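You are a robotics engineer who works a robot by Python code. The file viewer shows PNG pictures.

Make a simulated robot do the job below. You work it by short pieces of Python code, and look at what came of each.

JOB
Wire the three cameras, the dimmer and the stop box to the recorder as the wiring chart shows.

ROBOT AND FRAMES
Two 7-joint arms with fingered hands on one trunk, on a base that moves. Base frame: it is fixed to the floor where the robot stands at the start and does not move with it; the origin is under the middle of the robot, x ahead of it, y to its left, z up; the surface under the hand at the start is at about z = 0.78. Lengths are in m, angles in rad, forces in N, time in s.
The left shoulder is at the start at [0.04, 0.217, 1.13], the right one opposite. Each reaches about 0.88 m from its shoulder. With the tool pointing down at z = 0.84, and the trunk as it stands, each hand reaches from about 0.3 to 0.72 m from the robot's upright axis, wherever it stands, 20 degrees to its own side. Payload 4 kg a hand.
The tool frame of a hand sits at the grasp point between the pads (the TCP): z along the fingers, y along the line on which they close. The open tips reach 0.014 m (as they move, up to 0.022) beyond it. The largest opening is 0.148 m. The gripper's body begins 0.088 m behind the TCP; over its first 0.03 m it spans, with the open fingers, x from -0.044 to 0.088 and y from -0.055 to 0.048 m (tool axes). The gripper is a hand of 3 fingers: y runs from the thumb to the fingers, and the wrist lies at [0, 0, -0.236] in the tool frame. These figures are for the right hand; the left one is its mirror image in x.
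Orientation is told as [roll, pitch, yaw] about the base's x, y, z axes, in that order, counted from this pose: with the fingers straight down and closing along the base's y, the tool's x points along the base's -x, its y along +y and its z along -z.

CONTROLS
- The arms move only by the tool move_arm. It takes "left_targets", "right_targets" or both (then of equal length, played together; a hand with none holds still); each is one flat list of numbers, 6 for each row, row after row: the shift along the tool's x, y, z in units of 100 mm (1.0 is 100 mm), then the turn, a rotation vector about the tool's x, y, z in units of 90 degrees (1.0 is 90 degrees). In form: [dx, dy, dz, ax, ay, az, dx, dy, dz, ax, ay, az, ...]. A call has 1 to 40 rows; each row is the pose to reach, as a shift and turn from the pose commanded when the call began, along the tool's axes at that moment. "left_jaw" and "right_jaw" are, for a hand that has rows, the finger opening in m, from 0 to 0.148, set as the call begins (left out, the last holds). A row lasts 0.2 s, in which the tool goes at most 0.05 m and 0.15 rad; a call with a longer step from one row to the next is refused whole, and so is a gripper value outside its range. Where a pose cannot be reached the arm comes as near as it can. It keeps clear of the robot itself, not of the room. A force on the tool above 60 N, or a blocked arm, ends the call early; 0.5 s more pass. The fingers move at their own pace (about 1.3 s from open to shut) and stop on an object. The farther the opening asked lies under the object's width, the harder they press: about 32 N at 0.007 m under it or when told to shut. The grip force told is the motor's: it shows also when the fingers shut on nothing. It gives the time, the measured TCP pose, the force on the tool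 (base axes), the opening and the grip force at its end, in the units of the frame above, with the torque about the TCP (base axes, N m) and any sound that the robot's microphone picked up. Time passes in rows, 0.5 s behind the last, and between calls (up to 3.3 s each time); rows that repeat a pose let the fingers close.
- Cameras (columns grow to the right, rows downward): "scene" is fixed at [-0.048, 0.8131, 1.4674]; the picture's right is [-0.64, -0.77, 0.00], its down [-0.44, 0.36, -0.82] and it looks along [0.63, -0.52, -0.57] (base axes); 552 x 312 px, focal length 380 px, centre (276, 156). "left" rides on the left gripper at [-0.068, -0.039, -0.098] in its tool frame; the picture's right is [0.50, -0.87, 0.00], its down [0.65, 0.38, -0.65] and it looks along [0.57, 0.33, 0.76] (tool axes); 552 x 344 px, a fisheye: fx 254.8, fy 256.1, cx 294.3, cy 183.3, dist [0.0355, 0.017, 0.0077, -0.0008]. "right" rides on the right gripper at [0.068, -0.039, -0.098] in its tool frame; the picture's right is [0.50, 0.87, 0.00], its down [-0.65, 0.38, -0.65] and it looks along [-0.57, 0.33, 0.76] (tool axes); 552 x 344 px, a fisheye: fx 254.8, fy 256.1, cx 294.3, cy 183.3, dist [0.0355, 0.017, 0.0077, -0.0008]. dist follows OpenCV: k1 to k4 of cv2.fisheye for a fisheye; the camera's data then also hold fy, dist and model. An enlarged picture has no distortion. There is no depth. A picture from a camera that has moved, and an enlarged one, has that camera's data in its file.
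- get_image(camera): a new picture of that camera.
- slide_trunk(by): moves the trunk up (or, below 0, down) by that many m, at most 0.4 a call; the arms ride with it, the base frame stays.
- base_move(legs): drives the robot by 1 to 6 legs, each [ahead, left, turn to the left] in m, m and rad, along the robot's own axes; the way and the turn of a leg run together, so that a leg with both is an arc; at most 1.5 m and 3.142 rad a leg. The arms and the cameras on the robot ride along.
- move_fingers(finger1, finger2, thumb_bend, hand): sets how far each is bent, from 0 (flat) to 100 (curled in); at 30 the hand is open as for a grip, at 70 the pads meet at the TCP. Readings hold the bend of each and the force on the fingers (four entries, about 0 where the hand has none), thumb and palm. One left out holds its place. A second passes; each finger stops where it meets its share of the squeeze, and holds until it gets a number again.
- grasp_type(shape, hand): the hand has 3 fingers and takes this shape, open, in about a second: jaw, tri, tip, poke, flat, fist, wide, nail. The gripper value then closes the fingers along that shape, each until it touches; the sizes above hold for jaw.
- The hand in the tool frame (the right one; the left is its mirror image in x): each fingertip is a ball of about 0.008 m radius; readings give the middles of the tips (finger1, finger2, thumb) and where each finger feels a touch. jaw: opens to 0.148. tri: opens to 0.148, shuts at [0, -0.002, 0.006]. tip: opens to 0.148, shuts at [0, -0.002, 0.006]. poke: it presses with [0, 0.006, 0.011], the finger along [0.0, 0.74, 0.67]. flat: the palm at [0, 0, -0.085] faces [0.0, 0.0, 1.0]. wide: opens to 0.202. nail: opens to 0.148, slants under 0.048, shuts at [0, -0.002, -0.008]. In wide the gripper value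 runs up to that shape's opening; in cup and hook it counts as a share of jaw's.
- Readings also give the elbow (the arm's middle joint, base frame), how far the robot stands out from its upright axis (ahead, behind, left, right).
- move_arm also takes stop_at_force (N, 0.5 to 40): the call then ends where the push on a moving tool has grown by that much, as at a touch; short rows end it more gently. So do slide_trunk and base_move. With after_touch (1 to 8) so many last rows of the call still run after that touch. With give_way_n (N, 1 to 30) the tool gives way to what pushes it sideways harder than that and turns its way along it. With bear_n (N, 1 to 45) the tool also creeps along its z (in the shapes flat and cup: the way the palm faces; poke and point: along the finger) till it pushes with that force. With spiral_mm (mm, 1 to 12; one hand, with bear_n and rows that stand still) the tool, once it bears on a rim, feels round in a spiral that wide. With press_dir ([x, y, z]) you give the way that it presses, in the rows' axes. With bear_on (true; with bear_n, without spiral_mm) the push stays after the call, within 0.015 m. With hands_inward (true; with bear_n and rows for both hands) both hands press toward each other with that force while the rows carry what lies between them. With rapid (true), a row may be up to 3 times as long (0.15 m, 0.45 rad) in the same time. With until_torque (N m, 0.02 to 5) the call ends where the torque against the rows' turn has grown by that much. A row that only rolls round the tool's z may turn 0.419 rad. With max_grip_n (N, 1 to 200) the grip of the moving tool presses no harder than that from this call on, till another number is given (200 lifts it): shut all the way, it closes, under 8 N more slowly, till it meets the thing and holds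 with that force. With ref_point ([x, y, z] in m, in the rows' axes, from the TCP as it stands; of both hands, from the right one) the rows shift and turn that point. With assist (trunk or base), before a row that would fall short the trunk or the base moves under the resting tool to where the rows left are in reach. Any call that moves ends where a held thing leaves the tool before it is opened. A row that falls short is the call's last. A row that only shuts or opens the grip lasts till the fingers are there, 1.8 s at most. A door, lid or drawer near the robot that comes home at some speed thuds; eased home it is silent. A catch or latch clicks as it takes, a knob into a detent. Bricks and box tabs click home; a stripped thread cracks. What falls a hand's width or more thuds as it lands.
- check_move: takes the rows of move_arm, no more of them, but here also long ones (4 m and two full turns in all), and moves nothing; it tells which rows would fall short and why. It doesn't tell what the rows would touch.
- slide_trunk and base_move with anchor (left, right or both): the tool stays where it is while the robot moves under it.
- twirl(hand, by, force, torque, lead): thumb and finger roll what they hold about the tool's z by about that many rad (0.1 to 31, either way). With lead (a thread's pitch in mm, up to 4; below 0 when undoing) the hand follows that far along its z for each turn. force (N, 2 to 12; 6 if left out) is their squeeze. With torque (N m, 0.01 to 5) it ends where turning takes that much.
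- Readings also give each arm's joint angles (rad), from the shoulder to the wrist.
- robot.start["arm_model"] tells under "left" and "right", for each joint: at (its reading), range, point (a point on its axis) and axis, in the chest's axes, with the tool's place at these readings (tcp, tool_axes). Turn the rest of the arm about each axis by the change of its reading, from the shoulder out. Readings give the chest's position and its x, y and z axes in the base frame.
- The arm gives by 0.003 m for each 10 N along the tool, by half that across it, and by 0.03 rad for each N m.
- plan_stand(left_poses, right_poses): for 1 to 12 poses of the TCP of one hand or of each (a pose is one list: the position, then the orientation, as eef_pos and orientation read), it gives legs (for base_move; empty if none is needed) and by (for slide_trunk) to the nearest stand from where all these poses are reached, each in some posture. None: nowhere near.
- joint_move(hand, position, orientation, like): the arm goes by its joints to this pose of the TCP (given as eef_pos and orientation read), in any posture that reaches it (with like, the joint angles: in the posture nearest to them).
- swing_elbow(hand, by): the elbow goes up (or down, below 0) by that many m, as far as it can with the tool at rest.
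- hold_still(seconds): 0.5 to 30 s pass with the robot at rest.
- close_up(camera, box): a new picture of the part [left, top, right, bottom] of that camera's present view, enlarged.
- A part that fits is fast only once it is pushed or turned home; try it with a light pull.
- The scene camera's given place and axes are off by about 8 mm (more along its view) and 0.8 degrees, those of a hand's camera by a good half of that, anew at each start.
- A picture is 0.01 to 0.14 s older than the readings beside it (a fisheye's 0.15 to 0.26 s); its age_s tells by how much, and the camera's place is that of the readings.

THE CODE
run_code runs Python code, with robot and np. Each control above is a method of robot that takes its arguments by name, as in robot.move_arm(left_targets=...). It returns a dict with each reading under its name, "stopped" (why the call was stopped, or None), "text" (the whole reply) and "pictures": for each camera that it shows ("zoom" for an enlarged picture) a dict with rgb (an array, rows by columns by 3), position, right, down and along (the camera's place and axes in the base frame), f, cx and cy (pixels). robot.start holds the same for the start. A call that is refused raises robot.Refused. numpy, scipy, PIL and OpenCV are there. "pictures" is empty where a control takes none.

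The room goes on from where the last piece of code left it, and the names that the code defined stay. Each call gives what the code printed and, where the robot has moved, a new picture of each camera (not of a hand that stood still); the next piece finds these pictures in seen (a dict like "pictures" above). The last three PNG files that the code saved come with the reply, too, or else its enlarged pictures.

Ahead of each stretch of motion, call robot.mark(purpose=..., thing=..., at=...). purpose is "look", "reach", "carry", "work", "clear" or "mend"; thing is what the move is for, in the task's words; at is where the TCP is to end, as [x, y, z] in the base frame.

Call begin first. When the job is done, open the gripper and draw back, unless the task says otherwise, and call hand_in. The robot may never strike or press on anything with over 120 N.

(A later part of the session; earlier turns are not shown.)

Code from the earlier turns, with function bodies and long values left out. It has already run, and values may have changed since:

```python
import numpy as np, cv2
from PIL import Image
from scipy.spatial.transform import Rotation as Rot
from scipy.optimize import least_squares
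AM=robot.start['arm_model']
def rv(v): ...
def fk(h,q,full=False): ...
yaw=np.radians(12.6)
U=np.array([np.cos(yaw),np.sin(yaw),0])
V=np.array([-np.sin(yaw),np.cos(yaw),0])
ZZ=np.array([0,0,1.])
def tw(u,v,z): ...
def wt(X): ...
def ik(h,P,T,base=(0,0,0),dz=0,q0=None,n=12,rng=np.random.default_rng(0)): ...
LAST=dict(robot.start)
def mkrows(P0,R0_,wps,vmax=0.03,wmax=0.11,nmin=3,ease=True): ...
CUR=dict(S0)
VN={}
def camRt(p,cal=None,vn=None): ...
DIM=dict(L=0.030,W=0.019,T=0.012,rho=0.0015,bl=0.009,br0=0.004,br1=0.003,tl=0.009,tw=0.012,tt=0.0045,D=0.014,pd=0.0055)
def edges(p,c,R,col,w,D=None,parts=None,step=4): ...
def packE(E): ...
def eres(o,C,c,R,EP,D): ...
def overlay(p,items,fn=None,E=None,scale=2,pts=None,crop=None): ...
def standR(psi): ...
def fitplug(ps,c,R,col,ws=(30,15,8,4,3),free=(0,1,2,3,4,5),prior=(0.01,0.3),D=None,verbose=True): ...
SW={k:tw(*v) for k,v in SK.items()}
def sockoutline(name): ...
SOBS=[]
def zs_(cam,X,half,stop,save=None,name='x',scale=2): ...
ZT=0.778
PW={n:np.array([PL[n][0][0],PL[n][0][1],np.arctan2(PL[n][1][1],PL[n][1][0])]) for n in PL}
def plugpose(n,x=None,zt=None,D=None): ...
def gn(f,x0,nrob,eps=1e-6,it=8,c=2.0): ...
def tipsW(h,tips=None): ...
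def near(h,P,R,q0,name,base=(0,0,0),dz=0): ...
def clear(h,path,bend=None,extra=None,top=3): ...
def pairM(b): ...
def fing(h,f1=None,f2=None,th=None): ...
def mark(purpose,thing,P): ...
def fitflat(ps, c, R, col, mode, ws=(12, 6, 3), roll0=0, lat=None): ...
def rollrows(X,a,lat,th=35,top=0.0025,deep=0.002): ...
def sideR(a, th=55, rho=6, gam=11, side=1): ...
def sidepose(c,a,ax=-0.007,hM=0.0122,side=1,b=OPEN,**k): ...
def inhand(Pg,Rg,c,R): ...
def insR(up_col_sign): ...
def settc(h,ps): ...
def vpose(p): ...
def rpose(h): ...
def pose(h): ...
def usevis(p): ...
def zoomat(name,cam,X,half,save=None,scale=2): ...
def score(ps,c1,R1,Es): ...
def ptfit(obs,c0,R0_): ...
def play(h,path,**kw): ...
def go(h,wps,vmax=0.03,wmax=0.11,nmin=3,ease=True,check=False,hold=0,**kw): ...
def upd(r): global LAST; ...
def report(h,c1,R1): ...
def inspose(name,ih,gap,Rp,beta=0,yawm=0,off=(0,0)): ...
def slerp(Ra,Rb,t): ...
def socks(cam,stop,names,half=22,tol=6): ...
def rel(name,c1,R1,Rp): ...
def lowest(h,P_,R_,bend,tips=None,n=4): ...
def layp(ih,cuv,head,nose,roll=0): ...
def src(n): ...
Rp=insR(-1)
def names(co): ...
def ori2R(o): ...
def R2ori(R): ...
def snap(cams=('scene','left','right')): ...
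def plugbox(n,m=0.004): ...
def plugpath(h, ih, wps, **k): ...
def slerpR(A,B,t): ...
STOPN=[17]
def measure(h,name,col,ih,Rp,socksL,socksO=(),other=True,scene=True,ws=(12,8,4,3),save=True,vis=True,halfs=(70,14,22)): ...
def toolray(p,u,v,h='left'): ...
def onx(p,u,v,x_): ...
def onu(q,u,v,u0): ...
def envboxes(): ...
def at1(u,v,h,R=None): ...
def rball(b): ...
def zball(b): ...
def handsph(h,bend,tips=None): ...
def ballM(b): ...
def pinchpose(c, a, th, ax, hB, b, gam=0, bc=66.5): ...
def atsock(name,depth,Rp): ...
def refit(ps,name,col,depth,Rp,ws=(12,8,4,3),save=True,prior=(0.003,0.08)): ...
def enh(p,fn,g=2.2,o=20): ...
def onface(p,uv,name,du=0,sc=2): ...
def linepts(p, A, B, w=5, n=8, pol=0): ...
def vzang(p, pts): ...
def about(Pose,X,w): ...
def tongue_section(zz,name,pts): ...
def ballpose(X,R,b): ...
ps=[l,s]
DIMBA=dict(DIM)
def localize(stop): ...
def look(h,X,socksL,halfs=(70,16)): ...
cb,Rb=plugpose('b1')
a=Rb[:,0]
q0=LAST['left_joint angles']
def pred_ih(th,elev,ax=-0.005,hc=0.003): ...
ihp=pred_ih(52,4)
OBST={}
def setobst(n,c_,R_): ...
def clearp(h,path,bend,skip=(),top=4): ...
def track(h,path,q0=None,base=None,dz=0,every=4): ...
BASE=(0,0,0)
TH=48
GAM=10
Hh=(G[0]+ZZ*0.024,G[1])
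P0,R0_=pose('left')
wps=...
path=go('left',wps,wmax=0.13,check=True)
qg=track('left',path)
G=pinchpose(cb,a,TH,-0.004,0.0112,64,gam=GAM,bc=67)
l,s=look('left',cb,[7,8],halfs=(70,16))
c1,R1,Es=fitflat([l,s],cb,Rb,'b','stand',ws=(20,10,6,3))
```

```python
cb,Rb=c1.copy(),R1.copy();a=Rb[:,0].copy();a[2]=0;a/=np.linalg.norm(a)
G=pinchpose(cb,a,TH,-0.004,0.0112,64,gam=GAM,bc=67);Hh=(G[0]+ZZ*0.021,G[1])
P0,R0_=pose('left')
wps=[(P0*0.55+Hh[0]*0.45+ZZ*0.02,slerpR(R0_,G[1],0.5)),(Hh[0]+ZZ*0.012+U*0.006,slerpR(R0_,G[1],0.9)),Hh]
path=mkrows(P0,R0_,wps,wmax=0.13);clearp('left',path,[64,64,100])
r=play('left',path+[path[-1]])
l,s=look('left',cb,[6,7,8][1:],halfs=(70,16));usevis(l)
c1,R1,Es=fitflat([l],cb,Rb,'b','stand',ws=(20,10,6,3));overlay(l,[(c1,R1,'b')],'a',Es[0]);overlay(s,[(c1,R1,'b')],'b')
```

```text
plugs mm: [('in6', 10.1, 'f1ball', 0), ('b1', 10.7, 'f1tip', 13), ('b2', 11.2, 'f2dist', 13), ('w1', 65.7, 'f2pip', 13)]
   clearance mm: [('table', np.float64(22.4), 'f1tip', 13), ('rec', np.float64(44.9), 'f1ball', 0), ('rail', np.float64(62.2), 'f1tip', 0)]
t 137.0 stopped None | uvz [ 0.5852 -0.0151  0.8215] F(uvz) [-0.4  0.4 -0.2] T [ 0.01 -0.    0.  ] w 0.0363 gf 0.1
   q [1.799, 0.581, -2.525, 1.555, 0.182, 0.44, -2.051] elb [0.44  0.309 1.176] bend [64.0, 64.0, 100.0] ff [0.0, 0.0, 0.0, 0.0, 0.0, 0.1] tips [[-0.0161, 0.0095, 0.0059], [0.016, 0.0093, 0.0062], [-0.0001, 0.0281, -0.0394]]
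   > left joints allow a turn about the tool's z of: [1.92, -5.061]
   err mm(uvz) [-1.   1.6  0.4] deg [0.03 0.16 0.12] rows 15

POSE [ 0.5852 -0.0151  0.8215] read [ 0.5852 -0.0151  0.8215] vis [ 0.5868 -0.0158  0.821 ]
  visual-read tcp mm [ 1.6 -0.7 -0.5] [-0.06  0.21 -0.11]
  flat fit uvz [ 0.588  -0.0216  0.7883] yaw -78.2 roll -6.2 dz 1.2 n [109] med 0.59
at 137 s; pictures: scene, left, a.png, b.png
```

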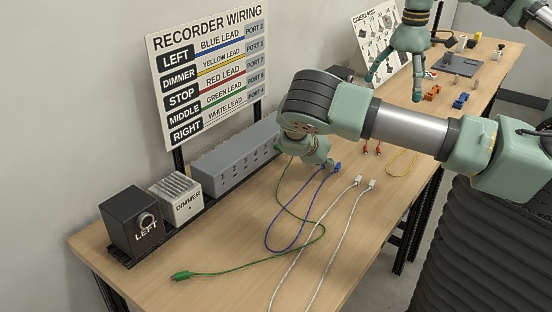

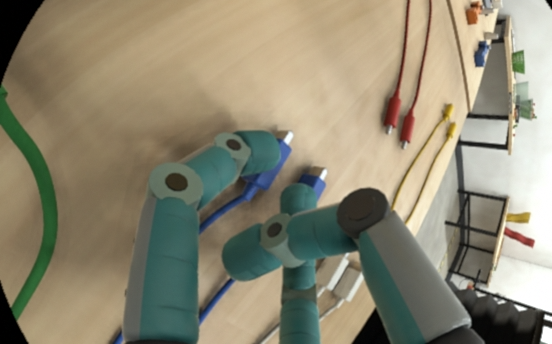

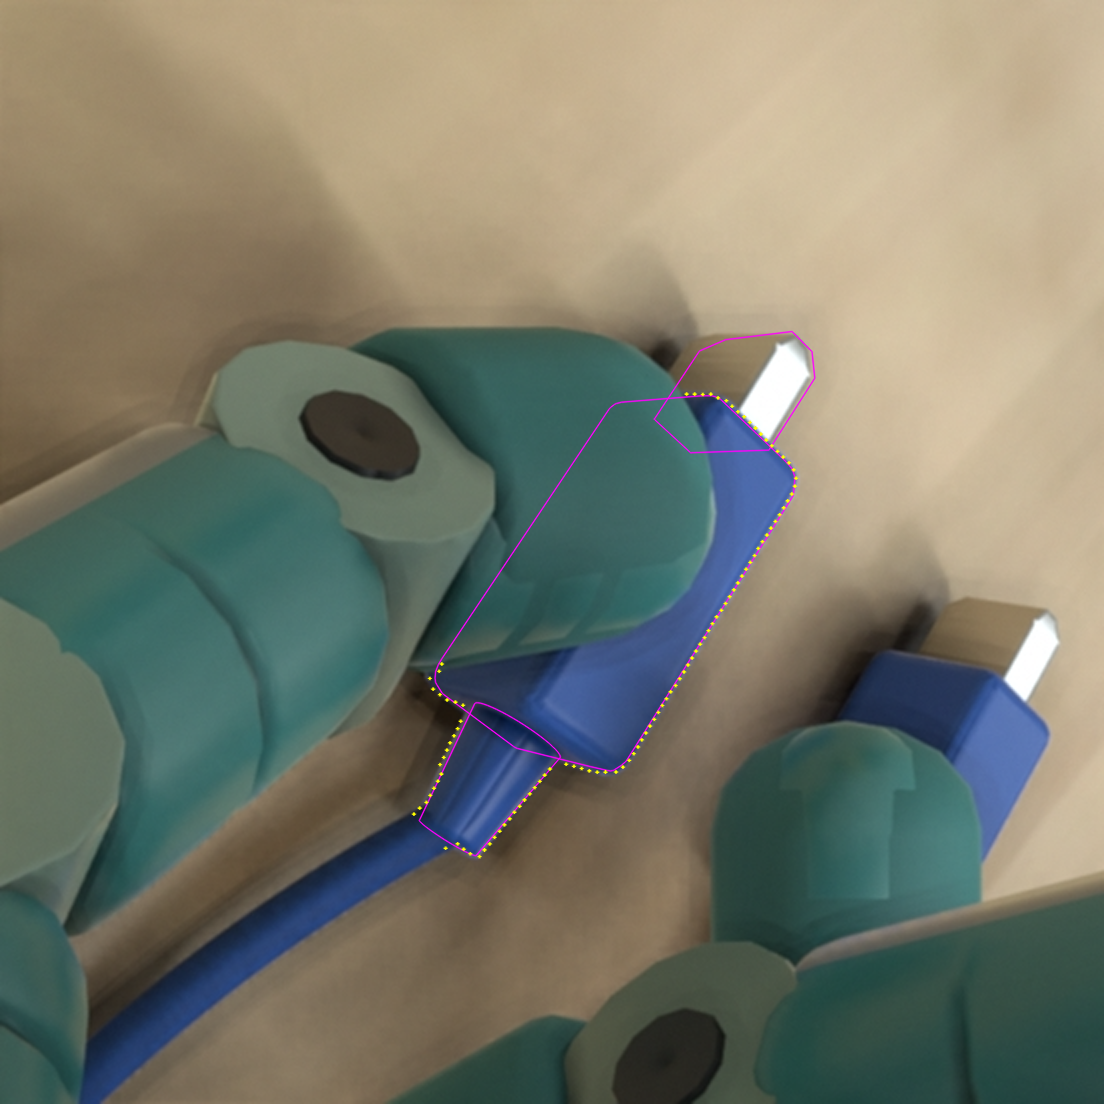

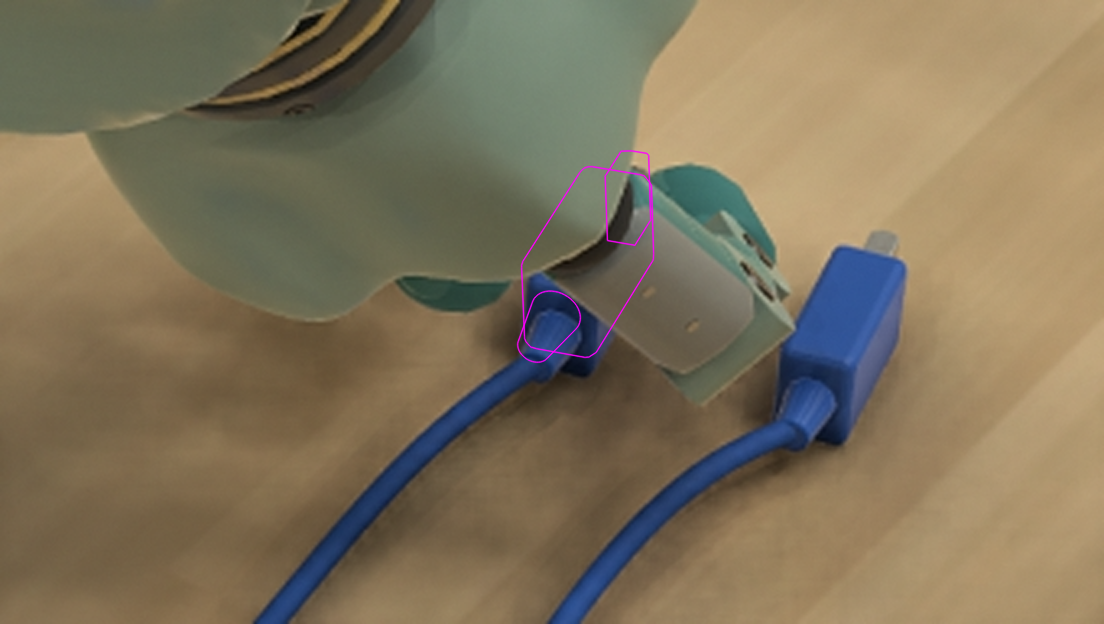

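```python
def fittable(ps,c,R,col,mode,ws=(12,6,3),sdz=0.0003):
    x=np.r_[c[0],c[1],np.arctan2(R[1,0],R[0,0]),0.]
    def un(x):
        Rr=standR(x[2])@rv([np.pi/2 if mode=='flat' else 0,0,0]);hz={'round':DIM['D'],'flat':DIM['T'],'stand':DIM['W']}[mode]/2
        return np.array([x[0],x[1],ZT+0.0004+hz+x[3]]),Rr
    for w in ws:
        c1,R1=un(x);Es=[edges(p,c1,R1,col,w if p['cam']!='scene' else max(3,w/2),step=4 if p['cam']!='scene' else 2) for p in ps];EPs=[packE(E) for E in Es];cams=[camRt(p) for p in ps]
        def f(x):
            c1,R1=un(x)
            return np.concatenate([eres(o,C,c1,R1,EP,DIM)/(np.linalg.norm(c-o)/p['f'])/max(1,w/5) for (o,C),EP,p in zip(cams,EPs,ps)]+[[x[3]/sdz*3]])
        x,sd=gn(f,x,len(f(x))-1,it=6,c=0.7)
    c1,R1=un(x);r=f(x);print('  table fit uvz',wt(c1),'yaw %.1f dz %.1f'%(np.degrees(x[2]-yaw),x[3]*1000),'n',[len(E) for E in Es],'med %.2f'%np.median(np.abs(r)))
    return c1,R1,Es
c1,R1,Es=fittable([l],cb,Rb,'b','stand',ws=(12,6,3))
cb,Rb=c1.copy(),R1.copy();a=Rb[:,0].copy()
G=pinchpose(cb,a,TH,-0.004,0.0114,64,gam=GAM,bc=67);print(wt(G[0]-pose('left')[0])*1000)
r=go('left',[(G[0]+ZZ*0.013,G[1]),G],vmax=0.006,hold=1);print(LAST['left_touch'])
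if r['stopped'] is None and max(LAST['left_finger forces'])<0.6:
    fing('left',75,75);print(LAST['left_touch'])
```

```text
table fit uvz [ 0.5878 -0.022   0.7872] yaw -77.4 dz 0.1 n [107] med 0.71
[  0.0958  -2.4512 -19.866 ]
t 138.2 stopped None | uvz [ 0.5852 -0.0175  0.8015] F(uvz) [-0.2  0.7  0.2] T [ 0.    0.01 -0.01] w 0.0364 gf 0.1
   q [1.712, 0.602, -2.435, 1.515, 0.012, 0.426, -1.943] elb [0.436 0.311 1.15 ] bend [64.0, 64.0, 99.0] ff [0.1, 0.1, 0.0, 0.1, 0.1, 0.0] tips [[-0.0161, 0.0095, 0.0059], [0.016, 0.0093, 0.0062], [-0.0001, 0.0281, -0.0394]]
   > left joints allow a turn about the tool's z of: [1.745, -5.236]
   err mm(uvz) [-0.   0.1 -0.1] deg [-0.33 -0.15 -0.13] rows 5
[[-0.0083, -0.0008, 0.0106], [0.0084, -0.0012, 0.0101], None]
t 139.3 stopped None | uvz [ 0.5851 -0.0177  0.8014] F(uvz) [-0.8  0.9 -0.2] T [-0.01  0.03 -0.03] w 0.038 gf 9.7
   q [1.71, 0.604, -2.435, 1.517, 0.014, 0.424, -1.943] elb [0.436 0.311 1.15 ] bend [69.0, 69.0, 100.0] ff [9.8, 9.7, 0.1, 0.0, 0.0, 0.0] tips [[-0.0116, 0.0019, 0.0051], [0.0106, 0.0012, 0.0057], [-0.0003, 0.0272, -0.0399]]
[[-0.0061, 0.0012, 0.0051], [0.0058, 0.0017, 0.0047], None]
at 139 s; pictures: scene, left
```

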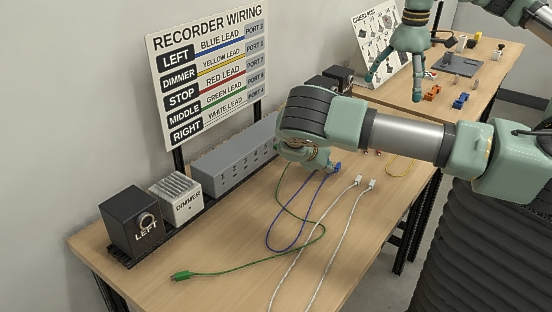

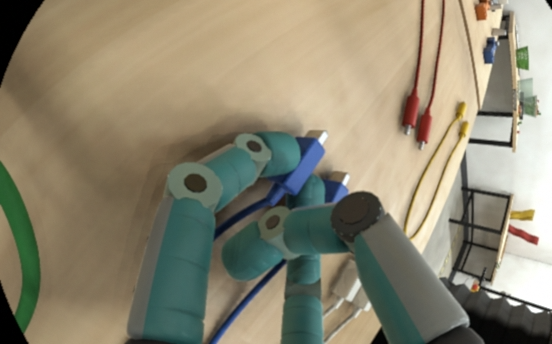

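```python
l,s=look('left',cb,[],halfs=(70,16));usevis(l)
c2,R2,Es=fitplug([l],cb+ZZ*0.003+a*0.004,standR(np.arctan2(a[1],a[0])-np.radians(7)),'b',ws=(30,20,12,8,4,3));overlay(l,[(c2,R2,'b')],'a',Es[0]);overlay(s,[(c2,R2,'b')],'b')
print(wt(c2),np.degrees(np.arctan2(R2[1,0],R2[0,0])-yaw),R2.round(3));ih=report('left',c2,R2)
print('balls in plug',[(R2.T@(t_-c2)*1000).round(1) for t_ in tipsW('left')])
```

```text
POSE [ 0.5869 -0.0183  0.8012] read [ 0.5851 -0.0177  0.8014] vis [ 0.5844 -0.016   0.7996]
  visual-read tcp mm [-0.7  1.7 -1.8] [-0.04  0.06 -0.05]
  fit n [137] med px 0.28 sd(mm,deg) [0.06 0.12 0.1  0.45 0.25 0.32]
[ 0.587  -0.0236  0.7923] -82.29419387206246 [[ 0.361  0.013 -0.932]
 [-0.932  0.031 -0.361]
 [ 0.024  0.999  0.023]]
in hand mm [-2.2  0.1 10.6] axis [-0.084 -0.688  0.721] thick [ 0.996 -0.075  0.044]
touch in plug [array([-4.3,  3.1, -4.2]), array([-6. ,  2.8,  7.6]), None]
balls in plug [array([-4.4,  2.7, -9.8]), array([-5.3,  2.3, 12.4]), array([-55.1,  15.3,  -2.4])]
at 139 s; pictures: a.png, b.png
```

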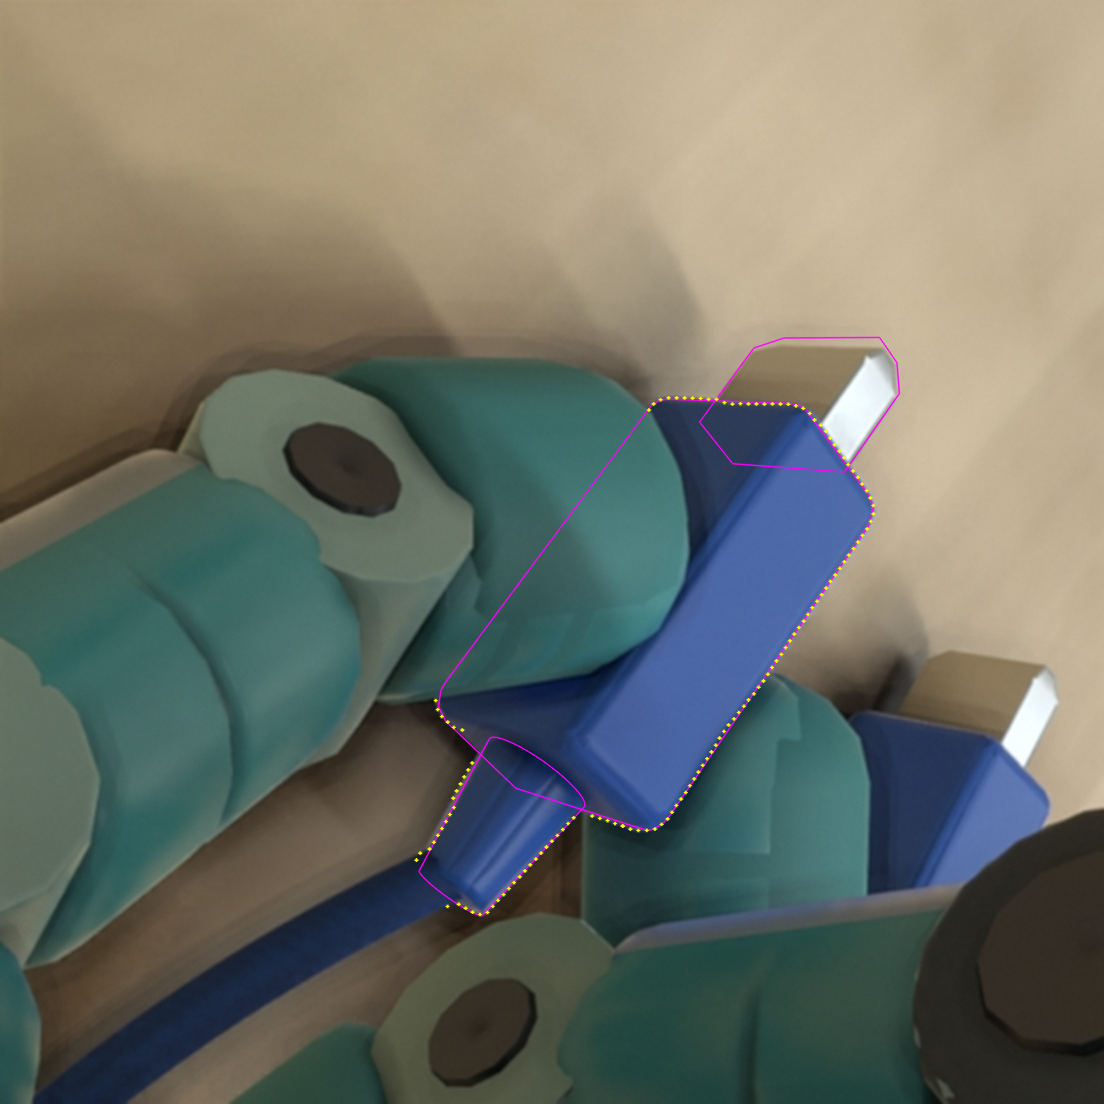

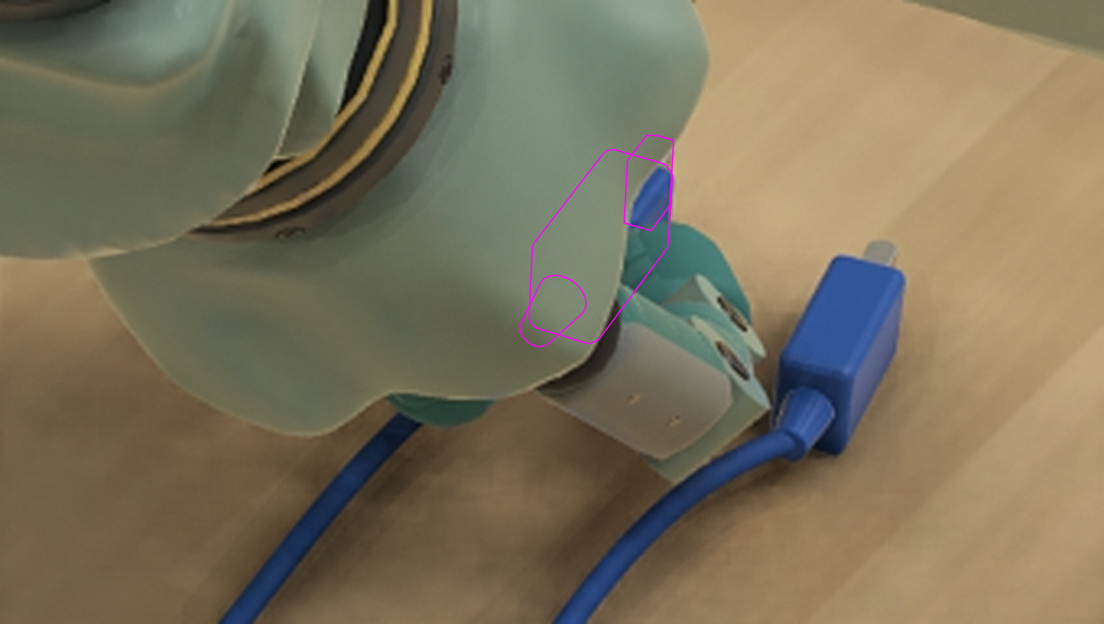

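```python
snap()
for k,f in zip(('scene','left','right'),'abc'):
    Image.fromarray(cv2.resize(CUR[k]['rgb'],None,fx=2,fy=2,interpolation=cv2.INTER_CUBIC)).save(f+'.png')
print(LAST['text'])
```

```text
clock: 139.3
left_eef_pos: [0.5731, 0.1192, 0.8014]
left_orientation: [-0.833, -0.004, 0.286]
left_contact_force: [-1.0, 0.7, -0.2]
left_mean force: [0.07, 0.15, 0.03]
left_torque: [-0.02, 0.03, -0.03]
left_grip_width: 0.038
left_gripper_force: 9.7
left_shape: fingers
left_bend: [69.0, 69.0, 100.0]
left_finger forces: [9.8, 9.7, 0.1, 0.0, 0.0, 0.0]
left_fingertips: [[-0.0116, 0.0019, 0.0051], [0.0106, 0.0012, 0.0057], [-0.0003, 0.0272, -0.0399]]
left_touch: [[-0.0061, 0.0012, 0.0051], [0.0058, 0.0017, 0.0047], -]
left_joint angles: [1.71, 0.604, -2.435, 1.517, 0.014, 0.424, -1.943]
left_elbow: [0.351, 0.404, 1.1497]
right_eef_pos: [0.4546, -0.0045, 1.0608]
right_orientation: [-0.001, 0.002, -0.001]
right_contact_force: [0.1, -0.4, -0.1]
right_mean force: [0.05, 0.22, -0.18]
right_torque: [0.06, 0.0, -0.03]
right_grip_width: 0.1477
right_gripper_force: 0.0
right_shape: jaw
right_bend: [30.0, 30.0, 30.0]
right_finger forces: [0.0, 0.0, 0.1, 0.1, 0.0, 0.0]
right_fingertips: [[0.0707, 0.0413, 0.0065], [-0.0711, 0.0403, 0.0065], [-0.0001, -0.0819, 0.0061]]
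right_joint angles: [1.906, 0.239, -1.489, 1.634, -1.957, 2.11, 2.283]
right_elbow: [0.3819, -0.2747, 1.252]
trunk travel left (down, up): [-0.3, 0.205]
robot x, y, heading: [-0.0004, -0.0024, -0.001]
stands out: [0.648, 0.276, 0.49, 0.332]
chest position: [0.0059, 0.0014, 1.1302]
chest axes: [[1.0, 0.0, -0.005], [0.0, 1.0, -0.001], [0.005, 0.001, 1.0]]
at 139 s; pictures: a.png, b.png, c.png
```

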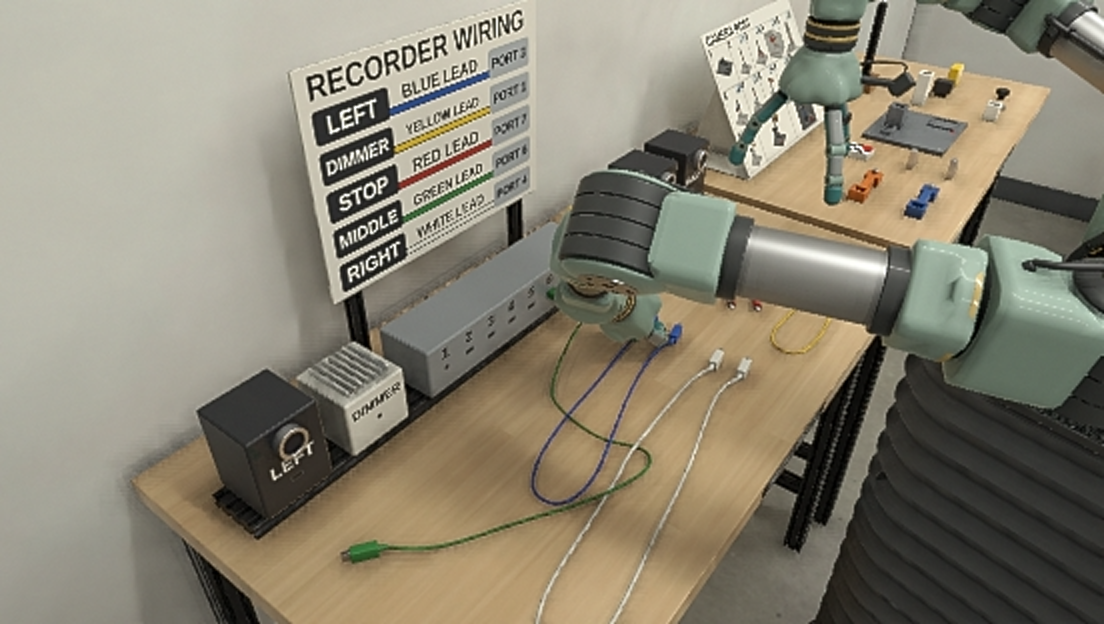

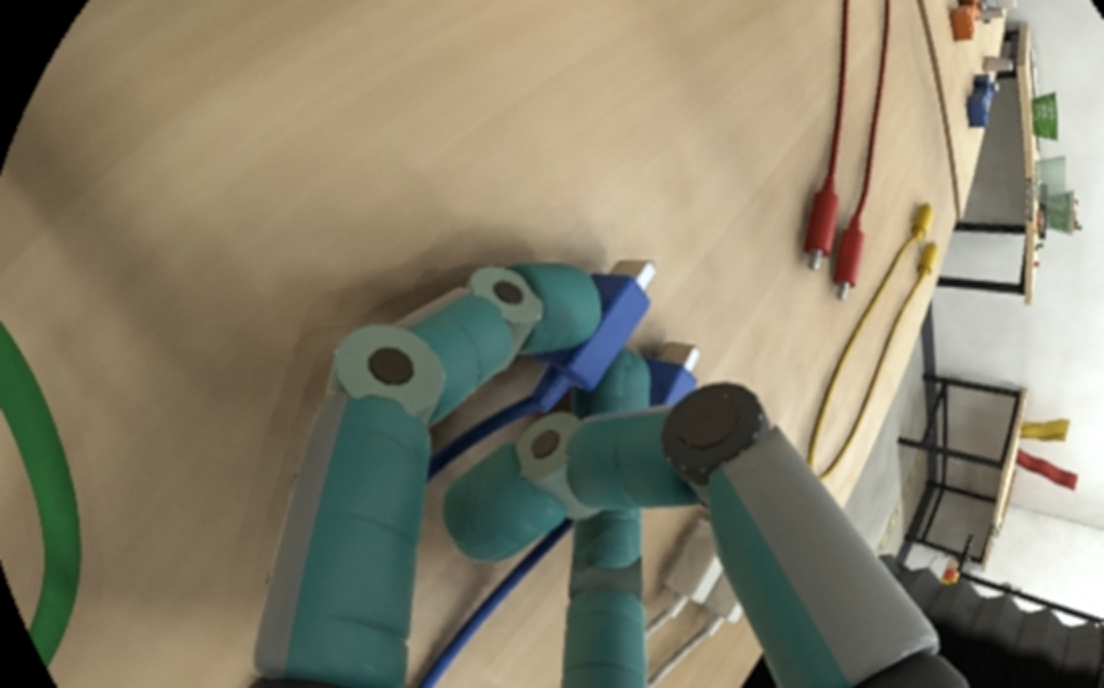

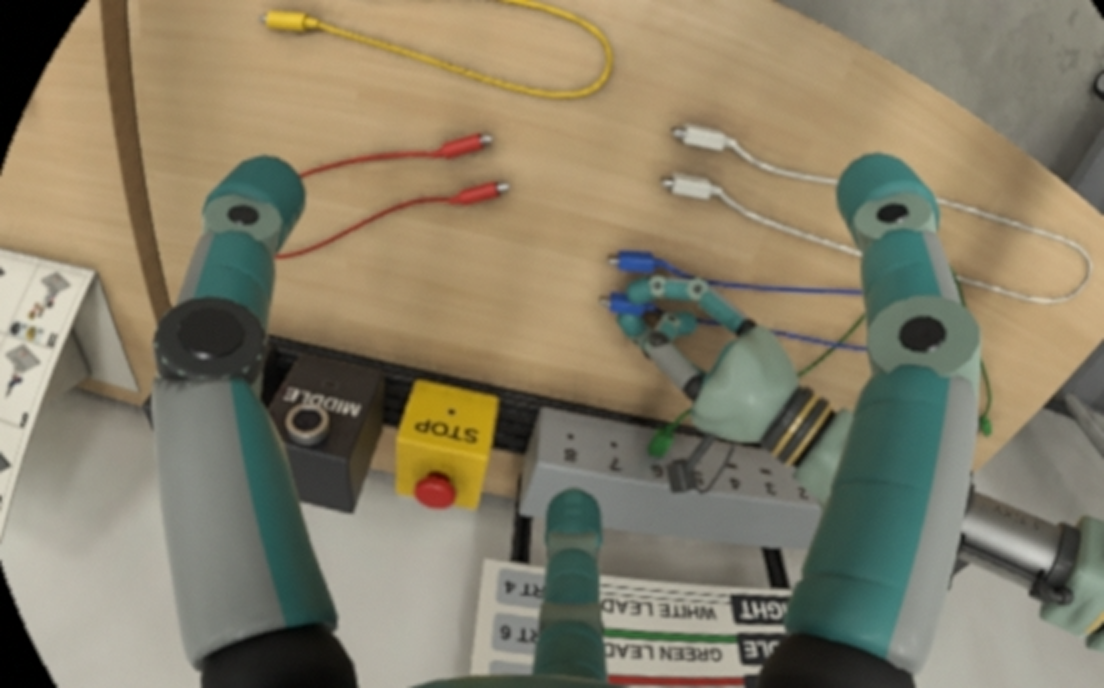

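```python
h='left'
Rp=insR(-1)
Pi=inspose('LEFT',ih,0.004,Rp,1)
Pi2=inspose('LEFT',ih,0.035,Rp,1,off=(0,0.012))
P0,R0_=pose(h)
print(wt(P0),wt(Pi[0]),wt(Pi[1][:,2]),wt(Pi[1][:,0]))
rvv=Rot.from_matrix(Pi[1]@R0_.T).as_rotvec();print(np.degrees(wt(rvv)),np.degrees(np.linalg.norm(rvv)))
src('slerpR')
def Rm(t): return rv(rvv*t)@R0_
wps=[(tw(0.580,-0.005,0.84),Rm(0.0)),(tw(0.585,0.08,0.895),Rm(0.2)),(tw(0.61,0.3,0.90),Rm(0.7)),(tw(0.635,0.45,0.87),Rm(0.97)),Pi2,Pi]
path=go(h,wps,check=True)
clearp(h,path,LAST['left_bend'],skip=['b1'])
track(h,path)
print([(k,wt(v[0]).round(3)) for k,v in OBST.items()])
```

```text
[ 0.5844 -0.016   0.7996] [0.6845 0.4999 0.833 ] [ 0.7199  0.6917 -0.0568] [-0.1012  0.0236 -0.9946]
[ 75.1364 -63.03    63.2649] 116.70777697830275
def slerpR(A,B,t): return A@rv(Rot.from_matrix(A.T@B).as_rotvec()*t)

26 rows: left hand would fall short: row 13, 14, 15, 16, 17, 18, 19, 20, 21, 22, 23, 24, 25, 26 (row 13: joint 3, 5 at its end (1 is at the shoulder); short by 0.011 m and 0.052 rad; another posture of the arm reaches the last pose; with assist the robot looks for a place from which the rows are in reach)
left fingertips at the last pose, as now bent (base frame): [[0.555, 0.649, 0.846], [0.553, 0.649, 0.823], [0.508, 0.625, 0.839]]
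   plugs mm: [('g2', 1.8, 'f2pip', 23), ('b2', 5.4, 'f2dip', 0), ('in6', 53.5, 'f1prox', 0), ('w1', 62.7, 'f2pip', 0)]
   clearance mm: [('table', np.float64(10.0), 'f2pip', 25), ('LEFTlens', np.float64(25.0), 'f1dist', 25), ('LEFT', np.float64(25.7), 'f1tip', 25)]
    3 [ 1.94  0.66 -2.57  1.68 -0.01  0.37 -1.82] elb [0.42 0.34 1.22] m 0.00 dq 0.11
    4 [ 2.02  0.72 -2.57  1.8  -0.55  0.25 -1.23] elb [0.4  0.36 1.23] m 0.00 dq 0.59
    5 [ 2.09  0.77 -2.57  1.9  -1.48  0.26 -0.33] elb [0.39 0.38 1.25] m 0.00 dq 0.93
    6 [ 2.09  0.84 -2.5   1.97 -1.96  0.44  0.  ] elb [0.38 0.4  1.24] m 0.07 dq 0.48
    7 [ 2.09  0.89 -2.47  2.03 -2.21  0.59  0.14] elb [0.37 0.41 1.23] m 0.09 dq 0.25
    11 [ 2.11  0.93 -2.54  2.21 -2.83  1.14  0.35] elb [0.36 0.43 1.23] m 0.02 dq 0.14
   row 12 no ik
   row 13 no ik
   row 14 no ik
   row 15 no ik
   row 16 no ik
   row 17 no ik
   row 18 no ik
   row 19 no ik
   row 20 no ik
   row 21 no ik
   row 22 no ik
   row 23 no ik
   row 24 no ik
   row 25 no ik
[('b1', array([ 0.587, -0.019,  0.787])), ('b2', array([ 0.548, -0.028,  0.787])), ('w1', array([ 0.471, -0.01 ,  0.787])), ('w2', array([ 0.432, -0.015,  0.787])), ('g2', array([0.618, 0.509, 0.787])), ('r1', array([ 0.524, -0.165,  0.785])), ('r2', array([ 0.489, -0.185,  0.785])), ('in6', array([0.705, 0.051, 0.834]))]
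at 139 s; pictures: scene
```

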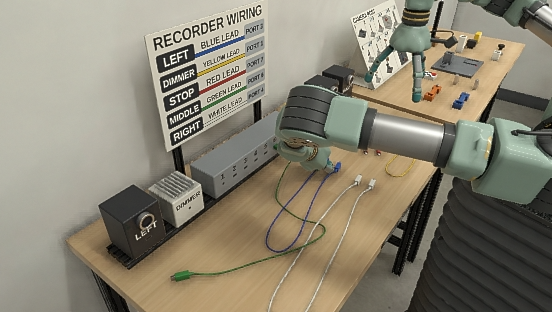

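```python
print(np.array(AM['left']['range']).round(2))
sols=ik(h,*Pi,n=40)
for s_ in sorted(sols,key=lambda s:-s[2]): print(s_[0].round(2),wt(s_[1]).round(2),'m %.2f'%s_[2])
print('start')
sols=ik(h,*pose(h),n=40)
for s_ in sorted(sols,key=lambda s:-s[2]): print(s_[0].round(2),wt(s_[1]).round(2),'m %.2f'%s_[2])
```

```text
[[-1.15  2.97]
 [-0.4   2.57]
 [-2.57  2.57]
 [ 0.03  2.51]
 [-2.86  2.86]
 [-2.86  2.86]
 [-3.    3.  ]]
[ 0.94  1.05 -1.59  1.43  0.26 -1.74 -2.1 ] [0.32 0.46 1.01] m 0.90
[ 0.25  0.53  0.04  1.43  1.97  1.07 -0.6 ] [0.24 0.36 0.83] m 0.89
[ 0.24  0.57 -0.02  1.43  1.98  1.11 -0.58] [0.24 0.37 0.84] m 0.88
[ 0.91  1.05 -1.54  1.43  0.24 -1.73 -2.12] [0.32 0.46 1.  ] m 0.88
[ 0.26  0.44  0.17  1.43  1.96  0.96 -0.66] [0.24 0.33 0.82] m 0.84
[ 0.28  0.74 -0.29  1.43  2.03  1.31 -0.46] [0.25 0.41 0.87] m 0.83
[ 0.32  0.82 -0.44  1.43  2.06  1.4  -0.4 ] [0.25 0.43 0.89] m 0.80
[ 0.27  0.39  0.23  1.43  1.96  0.9  -0.69] [0.24 0.32 0.82] m 0.80
[ 0.35  0.85 -0.52  1.43  2.08  1.44 -0.37] [0.26 0.43 0.9 ] m 0.78
[ 0.28  0.36  0.28  1.43  1.95  0.85 -0.72] [0.24 0.31 0.81] m 0.76
[ 0.62  1.01 -1.07  1.43  2.21  1.63 -0.19] [0.29 0.46 0.96] m 0.65
[ 0.62  1.01 -1.08  1.43  2.21  1.64 -0.19] [0.29 0.46 0.96] m 0.65
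[ 0.6   1.01 -1.04  1.43  0.04 -1.63 -2.36] [0.29 0.46 0.96] m 0.64
[ 0.81  1.05 -1.38  1.43  2.28  1.7  -0.09] [0.31 0.46 0.99] m 0.58
[ 0.37  0.15  0.58  1.43  1.99  0.57 -0.92] [0.26 0.24 0.81] m 0.55
[ 0.35  0.19  0.53  1.43 -0.85 -0.62  2.58] [0.25 0.25 0.81] m 0.43
[ 0.34  0.2   0.51  1.43 -0.84 -0.64  2.61] [0.25 0.25 0.81] m 0.40
[ 1.23  1.01 -2.07  1.43  2.47  1.79  0.15] [0.35 0.44 1.05] m 0.39
[ 0.57 -0.05  0.98  1.43  2.43  0.24 -1.57] [0.3  0.16 0.83] m 0.35
[ 1.25 -0.07  2.09  1.43  1.19 -0.82 -0.73] [0.42 0.12 1.  ] m 0.33
[ 0.8  -0.14  1.36  1.43  0.77 -0.25  0.02] [0.34 0.12 0.88] m 0.26
[ 0.82 -0.15  1.4   1.43  0.84 -0.28 -0.07] [0.35 0.12 0.89] m 0.25
[ 0.32  0.81 -0.43  1.43 -0.28 -1.4  -2.75] [0.25 0.43 0.89] m 0.25
[ 0.95 -0.16  1.6   1.43  1.07 -0.42 -0.39] [0.37 0.11 0.92] m 0.25
[ 1.4   0.04  2.37  1.43  1.17 -1.05 -0.86] [0.44 0.16 1.05] m 0.20
[ 0.27  0.73 -0.27  1.43 -0.39 -1.3  -2.88] [0.25 0.41 0.87] m 0.12
[ 0.26  0.7  -0.22  1.43 -0.42 -1.26 -2.93] [0.24 0.4  0.86] m 0.07
[ 0.73 -0.12  1.25  1.43 -2.79  0.2  -2.83] [0.33 0.13 0.86] m 0.07
[ 0.72 -0.12  1.23  1.43 -2.86  0.19 -2.75] [0.33 0.13 0.86] m 0.00
[ 0.75 -0.13  1.29  1.43 -2.67  0.22 -3.  ] [0.34 0.12 0.87] m 0.00
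[ 1.49  0.16  2.57  1.43  1.14 -1.22 -0.96] [0.45 0.19 1.08] m 0.00
[ 1.49  0.16  2.57  1.43  1.14 -1.22 -0.96] [0.45 0.19 1.08] m 0.00
[ 0.72 -0.12  1.23  1.43 -2.86  0.19 -2.75] [0.33 0.13 0.86] m 0.00
start
[ 1.19  0.76 -1.51  1.49 -1.4   0.81 -1.11] [0.4  0.37 1.03] m 1.02
[ 0.95  0.72 -1.09  1.49 -1.75  1.08 -1.11] [0.38 0.36 0.97] m 1.02
[ 0.96  0.72 -1.11  1.49 -1.74  1.07 -1.11] [0.38 0.36 0.97] m 1.02
[ 1.1   0.76 -1.36  1.49 -1.54  0.9  -1.09] [0.39 0.37 1.01] m 1.02
[ 1.05  0.75 -1.28  1.49 -1.6   0.95 -1.09] [0.39 0.36 1.  ] m 1.02
[ 0.93  0.71 -1.06  1.49 -1.77  1.1  -1.11] [0.38 0.36 0.97] m 1.02
[ 1.2   0.77 -1.53  1.49 -1.39  0.8  -1.11] [0.4  0.37 1.03] m 1.02
[ 0.98  0.73 -1.15  1.49 -1.7   1.04 -1.1 ] [0.38 0.36 0.98] m 1.02
[ 0.95  0.72 -1.1   1.49 -1.75  1.08 -1.11] [0.38 0.36 0.97] m 1.02
[ 1.03  0.74 -1.24  1.49 -1.63  0.98 -1.1 ] [0.39 0.36 0.99] m 1.02
[ 0.85  0.67 -0.91  1.49 -1.89  1.22 -1.14] [0.37 0.35 0.95] m 0.97
[ 1.26  0.76 -1.63  1.49 -1.29  0.74 -1.13] [0.41 0.36 1.04] m 0.93
[ 0.79  0.63 -0.79  1.49 -2.    1.32 -1.18] [0.36 0.34 0.93] m 0.86
[ 0.79  0.63 -0.79  1.49 -2.    1.32 -1.18] [0.36 0.34 0.93] m 0.86
[ 0.79  0.62 -0.78  1.49 -2.01  1.33 -1.19] [0.36 0.34 0.93] m 0.85
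[ 0.76  0.6  -0.72  1.49 -2.06  1.38 -1.21] [0.36 0.33 0.92] m 0.80
[ 0.73  0.57 -0.65  1.49 -2.12  1.44 -1.24] [0.36 0.33 0.91] m 0.74
[ 1.44  0.74 -1.94  1.49 -0.94  0.57 -1.28] [0.42 0.35 1.08] m 0.63
[ 1.48  0.72 -2.01  1.49 -0.83  0.54 -1.34] [0.42 0.35 1.09] m 0.55
[ 1.12  0.76 -1.4   1.49  2.1  -0.88  2.51] [0.4  0.37 1.01] m 0.50
[ 1.08  0.75 -1.32  1.49  2.06 -0.93  2.54] [0.39 0.36 1.  ] m 0.47
[ 1.39  0.75 -1.85  1.49  2.4  -0.61  2.23] [0.42 0.36 1.07] m 0.46
[ 1.57  0.69 -2.17  1.49 -0.56  0.48 -1.51] [0.43 0.34 1.11] m 0.40
[ 0.79  0.63 -0.79  1.49  1.88 -1.32  2.7 ] [0.36 0.34 0.93] m 0.30
[ 0.7   0.53 -0.57  1.49  1.83 -1.52  2.75] [0.35 0.32 0.9 ] m 0.25
[ 1.65  0.63 -2.33  1.49 -0.22  0.44 -1.77] [0.44 0.32 1.13] m 0.23
[ 0.66  0.47 -0.46  1.49  1.8  -1.63  2.78] [0.35 0.3  0.89] m 0.23
[ 0.6   0.29 -0.17  1.49  1.74 -1.94  2.83] [0.33 0.25 0.86] m 0.17
[ 0.59  0.24 -0.1   1.49  1.73 -2.02  2.85] [0.33 0.23 0.85] m 0.16
[ 1.66 -0.33  2.35  1.49 -0.63 -1.81  1.13] [0.41 0.02 1.14] m 0.07
[ 0.62 -0.03  0.28  1.49  2.86  2.48 -2.17] [0.32 0.14 0.85] m 0.00
[ 1.75  0.53 -2.57  1.49  0.32  0.48 -2.2 ] [0.44 0.29 1.16] m 0.00
[ 1.7   0.59 -2.45  1.49 -2.86 -0.45  1.38] [0.44 0.31 1.15] m 0.00
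[ 1.75 -0.22  2.57  1.49 -0.87 -1.59  0.98] [0.42 0.06 1.17] m 0.00
at 139 s; pictures: none, as the robot has not moved
```

```python
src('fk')
def fkw(h,q,base=None,dz=0):
    base=BASE if base is None else base
    C=rv([0,0,base[2]]); c=np.array([base[0],base[1],1.1286+dz])+C@np.array([0.004,0.003,0])
    p,t=fk(h,np.array(q));return C@p+c,C@t
q0=np.array(LAST['left_joint angles'])
print(wt(fkw(h,q0)[0]),wt(rpose(h)[0]))
Pl=(tw(0.578,0.0,0.85),R0_)
ql=near(h,*Pl,q0,'lift')
Ph=inspose('LEFT',ih,0.04,Rp,1,off=(-0.01,0.03))
for qa in([0.94,1.05,-1.59,1.43,0.26,-1.74,-2.1],[1.3,1.0,-2.1,1.43,0.45,-1.8,-1.85]):
    qh=near(h,*Ph,qa,'hover')
    for t in np.linspace(0,1,11):
        q=ql+(qh-ql)*t;P_,R_=fkw(h,q);print(round(t,1),wt(P_).round(3),wt(R_[:,2]).round(2),wt(R_[:,0]).round(2))
```

```text
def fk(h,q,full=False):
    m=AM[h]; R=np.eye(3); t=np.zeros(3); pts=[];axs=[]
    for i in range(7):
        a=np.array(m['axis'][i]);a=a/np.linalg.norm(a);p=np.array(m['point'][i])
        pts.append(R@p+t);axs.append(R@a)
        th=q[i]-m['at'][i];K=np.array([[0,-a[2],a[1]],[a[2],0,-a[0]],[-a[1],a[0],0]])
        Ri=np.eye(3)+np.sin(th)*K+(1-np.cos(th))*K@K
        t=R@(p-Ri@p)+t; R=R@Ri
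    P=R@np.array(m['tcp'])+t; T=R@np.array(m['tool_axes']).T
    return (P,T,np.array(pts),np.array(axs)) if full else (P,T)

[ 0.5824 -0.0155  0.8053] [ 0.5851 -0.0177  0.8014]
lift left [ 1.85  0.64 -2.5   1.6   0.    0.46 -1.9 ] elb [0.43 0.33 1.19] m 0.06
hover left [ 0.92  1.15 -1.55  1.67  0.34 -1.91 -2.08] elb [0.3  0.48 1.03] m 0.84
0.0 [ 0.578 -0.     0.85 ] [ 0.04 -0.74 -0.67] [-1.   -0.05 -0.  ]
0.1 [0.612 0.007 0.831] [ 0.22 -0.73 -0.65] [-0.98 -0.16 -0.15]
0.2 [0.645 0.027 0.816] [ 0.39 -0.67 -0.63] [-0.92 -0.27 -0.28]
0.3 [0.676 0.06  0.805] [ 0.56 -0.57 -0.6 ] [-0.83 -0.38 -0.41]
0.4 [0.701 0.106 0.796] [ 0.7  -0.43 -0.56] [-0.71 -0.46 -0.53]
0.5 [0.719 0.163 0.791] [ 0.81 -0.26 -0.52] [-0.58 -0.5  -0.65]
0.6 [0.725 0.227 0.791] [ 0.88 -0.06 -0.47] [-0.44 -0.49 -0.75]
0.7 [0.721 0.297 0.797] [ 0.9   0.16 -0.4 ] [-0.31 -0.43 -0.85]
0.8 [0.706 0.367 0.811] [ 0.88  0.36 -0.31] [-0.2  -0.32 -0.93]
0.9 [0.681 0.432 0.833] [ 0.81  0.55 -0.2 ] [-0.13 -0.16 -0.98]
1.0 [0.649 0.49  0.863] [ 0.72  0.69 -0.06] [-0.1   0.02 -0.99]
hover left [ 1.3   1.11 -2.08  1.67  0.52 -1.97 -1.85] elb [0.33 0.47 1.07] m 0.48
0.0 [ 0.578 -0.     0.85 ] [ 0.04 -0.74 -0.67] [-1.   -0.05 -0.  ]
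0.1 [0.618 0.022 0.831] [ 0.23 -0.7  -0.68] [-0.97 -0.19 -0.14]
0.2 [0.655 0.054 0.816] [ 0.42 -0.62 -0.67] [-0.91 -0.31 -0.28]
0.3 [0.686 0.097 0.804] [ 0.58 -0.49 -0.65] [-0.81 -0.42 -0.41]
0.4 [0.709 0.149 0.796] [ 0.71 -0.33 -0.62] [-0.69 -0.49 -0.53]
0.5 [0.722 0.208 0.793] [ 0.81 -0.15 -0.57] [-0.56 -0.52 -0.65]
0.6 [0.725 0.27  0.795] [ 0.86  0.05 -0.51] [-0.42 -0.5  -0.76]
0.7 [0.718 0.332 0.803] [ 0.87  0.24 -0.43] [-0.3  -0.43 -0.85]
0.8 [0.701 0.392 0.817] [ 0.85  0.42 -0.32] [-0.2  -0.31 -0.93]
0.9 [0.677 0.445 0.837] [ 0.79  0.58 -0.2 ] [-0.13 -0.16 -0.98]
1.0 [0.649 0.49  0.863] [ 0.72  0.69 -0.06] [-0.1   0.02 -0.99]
at 139 s; pictures: none, as the robot has not moved
```

```python
def jpath(h,qa,qb,Ps,ts,base=None,dz=0,wr=1.0):
    # poses whose joints stay near the joint-space line qa->qb while the TCP follows Ps; model offset removed by the ends
    lo,hi=np.array(AM[h]['range']).T;out=[];qs=[]
    for P_,t in zip(Ps,ts):
        qi=qa+(qb-qa)*t;W=np.array([1,1,1,0.5,2*wr,2*wr,2*wr])
        r=least_squares(lambda q:np.r_[(fkw(h,q,base,dz)[0]-P_)*300,(q-qi)*W],np.clip(qi,lo+.02,hi-.02),bounds=(lo+.01,hi-.01));out.append((P_,fkw(h,r.x,base,dz)[1]));qs.append(r.x)
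    return out,qs
qh=near(h,*Ph,[1.1,1.1,-1.8,1.6,0.4,-1.9,-2.0],'hover')
Ps=[tw(0.585,0.06,0.885),tw(0.60,0.16,0.905),tw(0.615,0.28,0.905),tw(0.63,0.40,0.89)]
mid,qs=jpath(h,ql,qh,Ps,[0.2,0.4,0.6,0.8])
for (P_,R_),q in zip(mid,qs): print(wt(P_).round(3),wt(R_[:,2]).round(2),wt(R_[:,0]).round(2),q.round(2))
wps=[(tw(0.581,-0.008,0.835),R0_)]+mid+[Ph,inspose('LEFT',ih,0.015,Rp,1,off=(0,0.006)),Pi]
path=go(h,wps,check=True)
clearp(h,path,LAST['left_bend'],skip=['b1'])
track(h,path,every=3)
```

```text
hover left [ 1.09  1.15 -1.79  1.67  0.42 -1.94 -1.98] elb [0.31 0.48 1.04] m 0.78
[0.585 0.06  0.885] [ 0.37 -0.75 -0.55] [-0.93 -0.32 -0.19] [ 1.83  0.97 -2.36  1.91  0.08 -0.01 -1.92]
[0.6   0.16  0.905] [ 0.7  -0.54 -0.46] [-0.71 -0.6  -0.38] [ 1.7   1.27 -2.16  2.13  0.16 -0.51 -1.93]
[0.615 0.28  0.905] [ 0.9  -0.14 -0.42] [-0.4  -0.66 -0.63] [ 1.52  1.39 -1.99  2.19  0.24 -1.01 -1.95]
[0.63 0.4  0.89] [ 0.89  0.32 -0.32] [-0.16 -0.44 -0.88] [ 1.32  1.36 -1.88  2.07  0.33 -1.49 -1.96]
29 rows: every row is in reach
left fingertips at the last pose, as now bent (base frame): [[0.555, 0.649, 0.846], [0.553, 0.649, 0.823], [0.508, 0.625, 0.839]]
   plugs mm: [('b2', 5.2, 'f2dip', 0), ('g2', 6.6, 'f2pip', 27), ('in6', 53.3, 'f1prox', 0), ('w1', 62.7, 'f2pip', 0)]
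   clearance mm: [('table', np.float64(10.0), 'f2pip', 28), ('LEFTlens', np.float64(25.0), 'f1dist', 28), ('LEFT', np.float64(25.7), 'f1tip', 28)]
    2 [ 1.82  0.63 -2.49  1.59  0.01  0.44 -1.91] elb [0.43 0.33 1.18] m 0.08 dq 0.06
    5 [ 1.83  0.96 -2.36  1.9   0.06  0.   -1.89] elb [0.37 0.43 1.17] m 0.20 dq 0.16
    8 [ 1.81  1.18 -2.3   2.09  0.07 -0.38 -1.83] elb [0.32 0.49 1.15] m 0.27 dq 0.13
    11 [ 1.8   1.31 -2.31  2.17  0.1  -0.71 -1.8 ] elb [0.29 0.51 1.14] m 0.26 dq 0.12
    14 [ 1.81  1.36 -2.34  2.19  0.2  -1.04 -1.84] elb [0.27 0.52 1.13] m 0.23 dq 0.09
    17 [ 1.77  1.35 -2.36  2.14  0.26 -1.33 -1.83] elb [0.27 0.52 1.13] m 0.21 dq 0.10
    20 [ 1.68  1.25 -2.36  2.01  0.41 -1.63 -1.79] elb [0.3  0.5  1.12] m 0.20 dq 0.11
    23 [ 1.52  1.1  -2.33  1.8   0.61 -1.98 -1.72] elb [0.34 0.47 1.1 ] m 0.23 dq 0.09
    26 [ 1.43  1.01 -2.36  1.55  0.59 -1.89 -1.71] elb [0.36 0.44 1.08] m 0.20 dq 0.11
    28 [ 1.4   0.94 -2.37  1.43  0.58 -1.8  -1.73] elb [0.37 0.43 1.07] m 0.19 dq 0.04
at 139 s; pictures: scene
```

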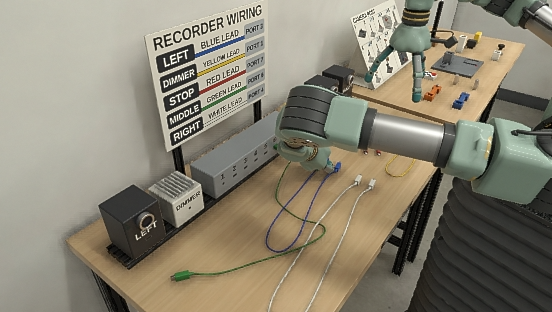

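```python
Pi=inspose('LEFT',ih,0.005,Rp,1)
wps=[(tw(0.581,-0.008,0.835),R0_)]+mid+[Ph,inspose('LEFT',ih,0.016,Rp,1,off=(0,0.006)),Pi]
mark('carry','blue lead plug to the LEFT camera socket',Pi[0])
OBST.pop('b1',None)
r=go(h,wps,hold=1)
```

```text
t 146.3 stopped None | uvz [0.6869 0.4998 0.8365] F(uvz) [-0.1 -0.5  0.2] T [-0.01  0.    0.02] w 0.038 gf 9.2
   q [1.302, 1.016, -2.15, 1.457, 0.485, -1.81, -1.843] elb [0.357 0.444 1.058] bend [69.0, 69.0, 100.0] ff [9.7, 9.7, 0.0, 0.0, 0.1, 0.0] tips [[-0.0108, 0.0014, 0.0047], [0.0106, 0.0012, 0.0057], [-0.0003, 0.0272, -0.0399]]
   > left joints allow a turn about the tool's z of: [1.222, -6.283]
   err mm(uvz) [2.7 1.6 1.7] deg [-0.07  0.2  -0.17] rows 30
at 146 s; pictures: scene, left
```

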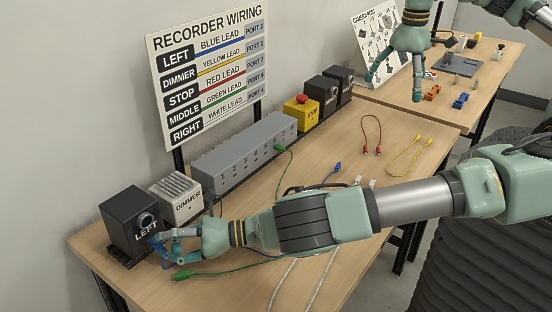

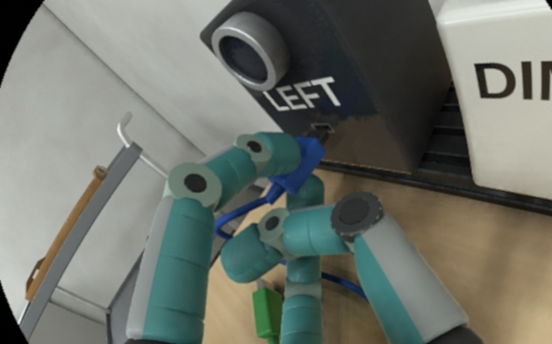

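```python
l,s=look(h,SW['LEFT']-U*0.015,['LEFT','DIM'],halfs=(55,16))
Pv=vpose(l)
c1,R1=Pv[0]+Pv[1]@ih[0],Pv[1]@ih[1]
c1,R1,Es=fitplug([l,s],c1,R1,'b',ws=(16,10,6,4,3),prior=(0.004,0.15))
rel('LEFT',c1,R1,Rp)
overlay(enh(l,None,1.8,5),[(c1,R1,'b')],'a',Es[0],pts=[sockoutline('LEFT')]);overlay(enh(s,None,1.8,5),[(c1,R1,'b')],'b',Es[1],pts=[sockoutline('LEFT')])
zz=zs_('left',SW['LEFT']-U*0.004,20,l['stop']);overlay(enh(zz,None,2.2,10),[],'c',pts=[sockoutline('LEFT')])
```

```text
s LEFT None
POSE [0.6869 0.4998 0.8365] read [0.6869 0.4998 0.8365] vis [0.6864 0.4995 0.8345]
  fit n [162, 74] med px 0.91 sd(mm,deg) [0.03 0.04 0.04 0.51 0.13 0.16]
tip - socket (u,v,z) mm [-1.32  0.8   0.23]  roll/pitch/yaw deg [ 6.3  0.9 -1.6]
at 146 s; pictures: a.png, b.png, c.png
```

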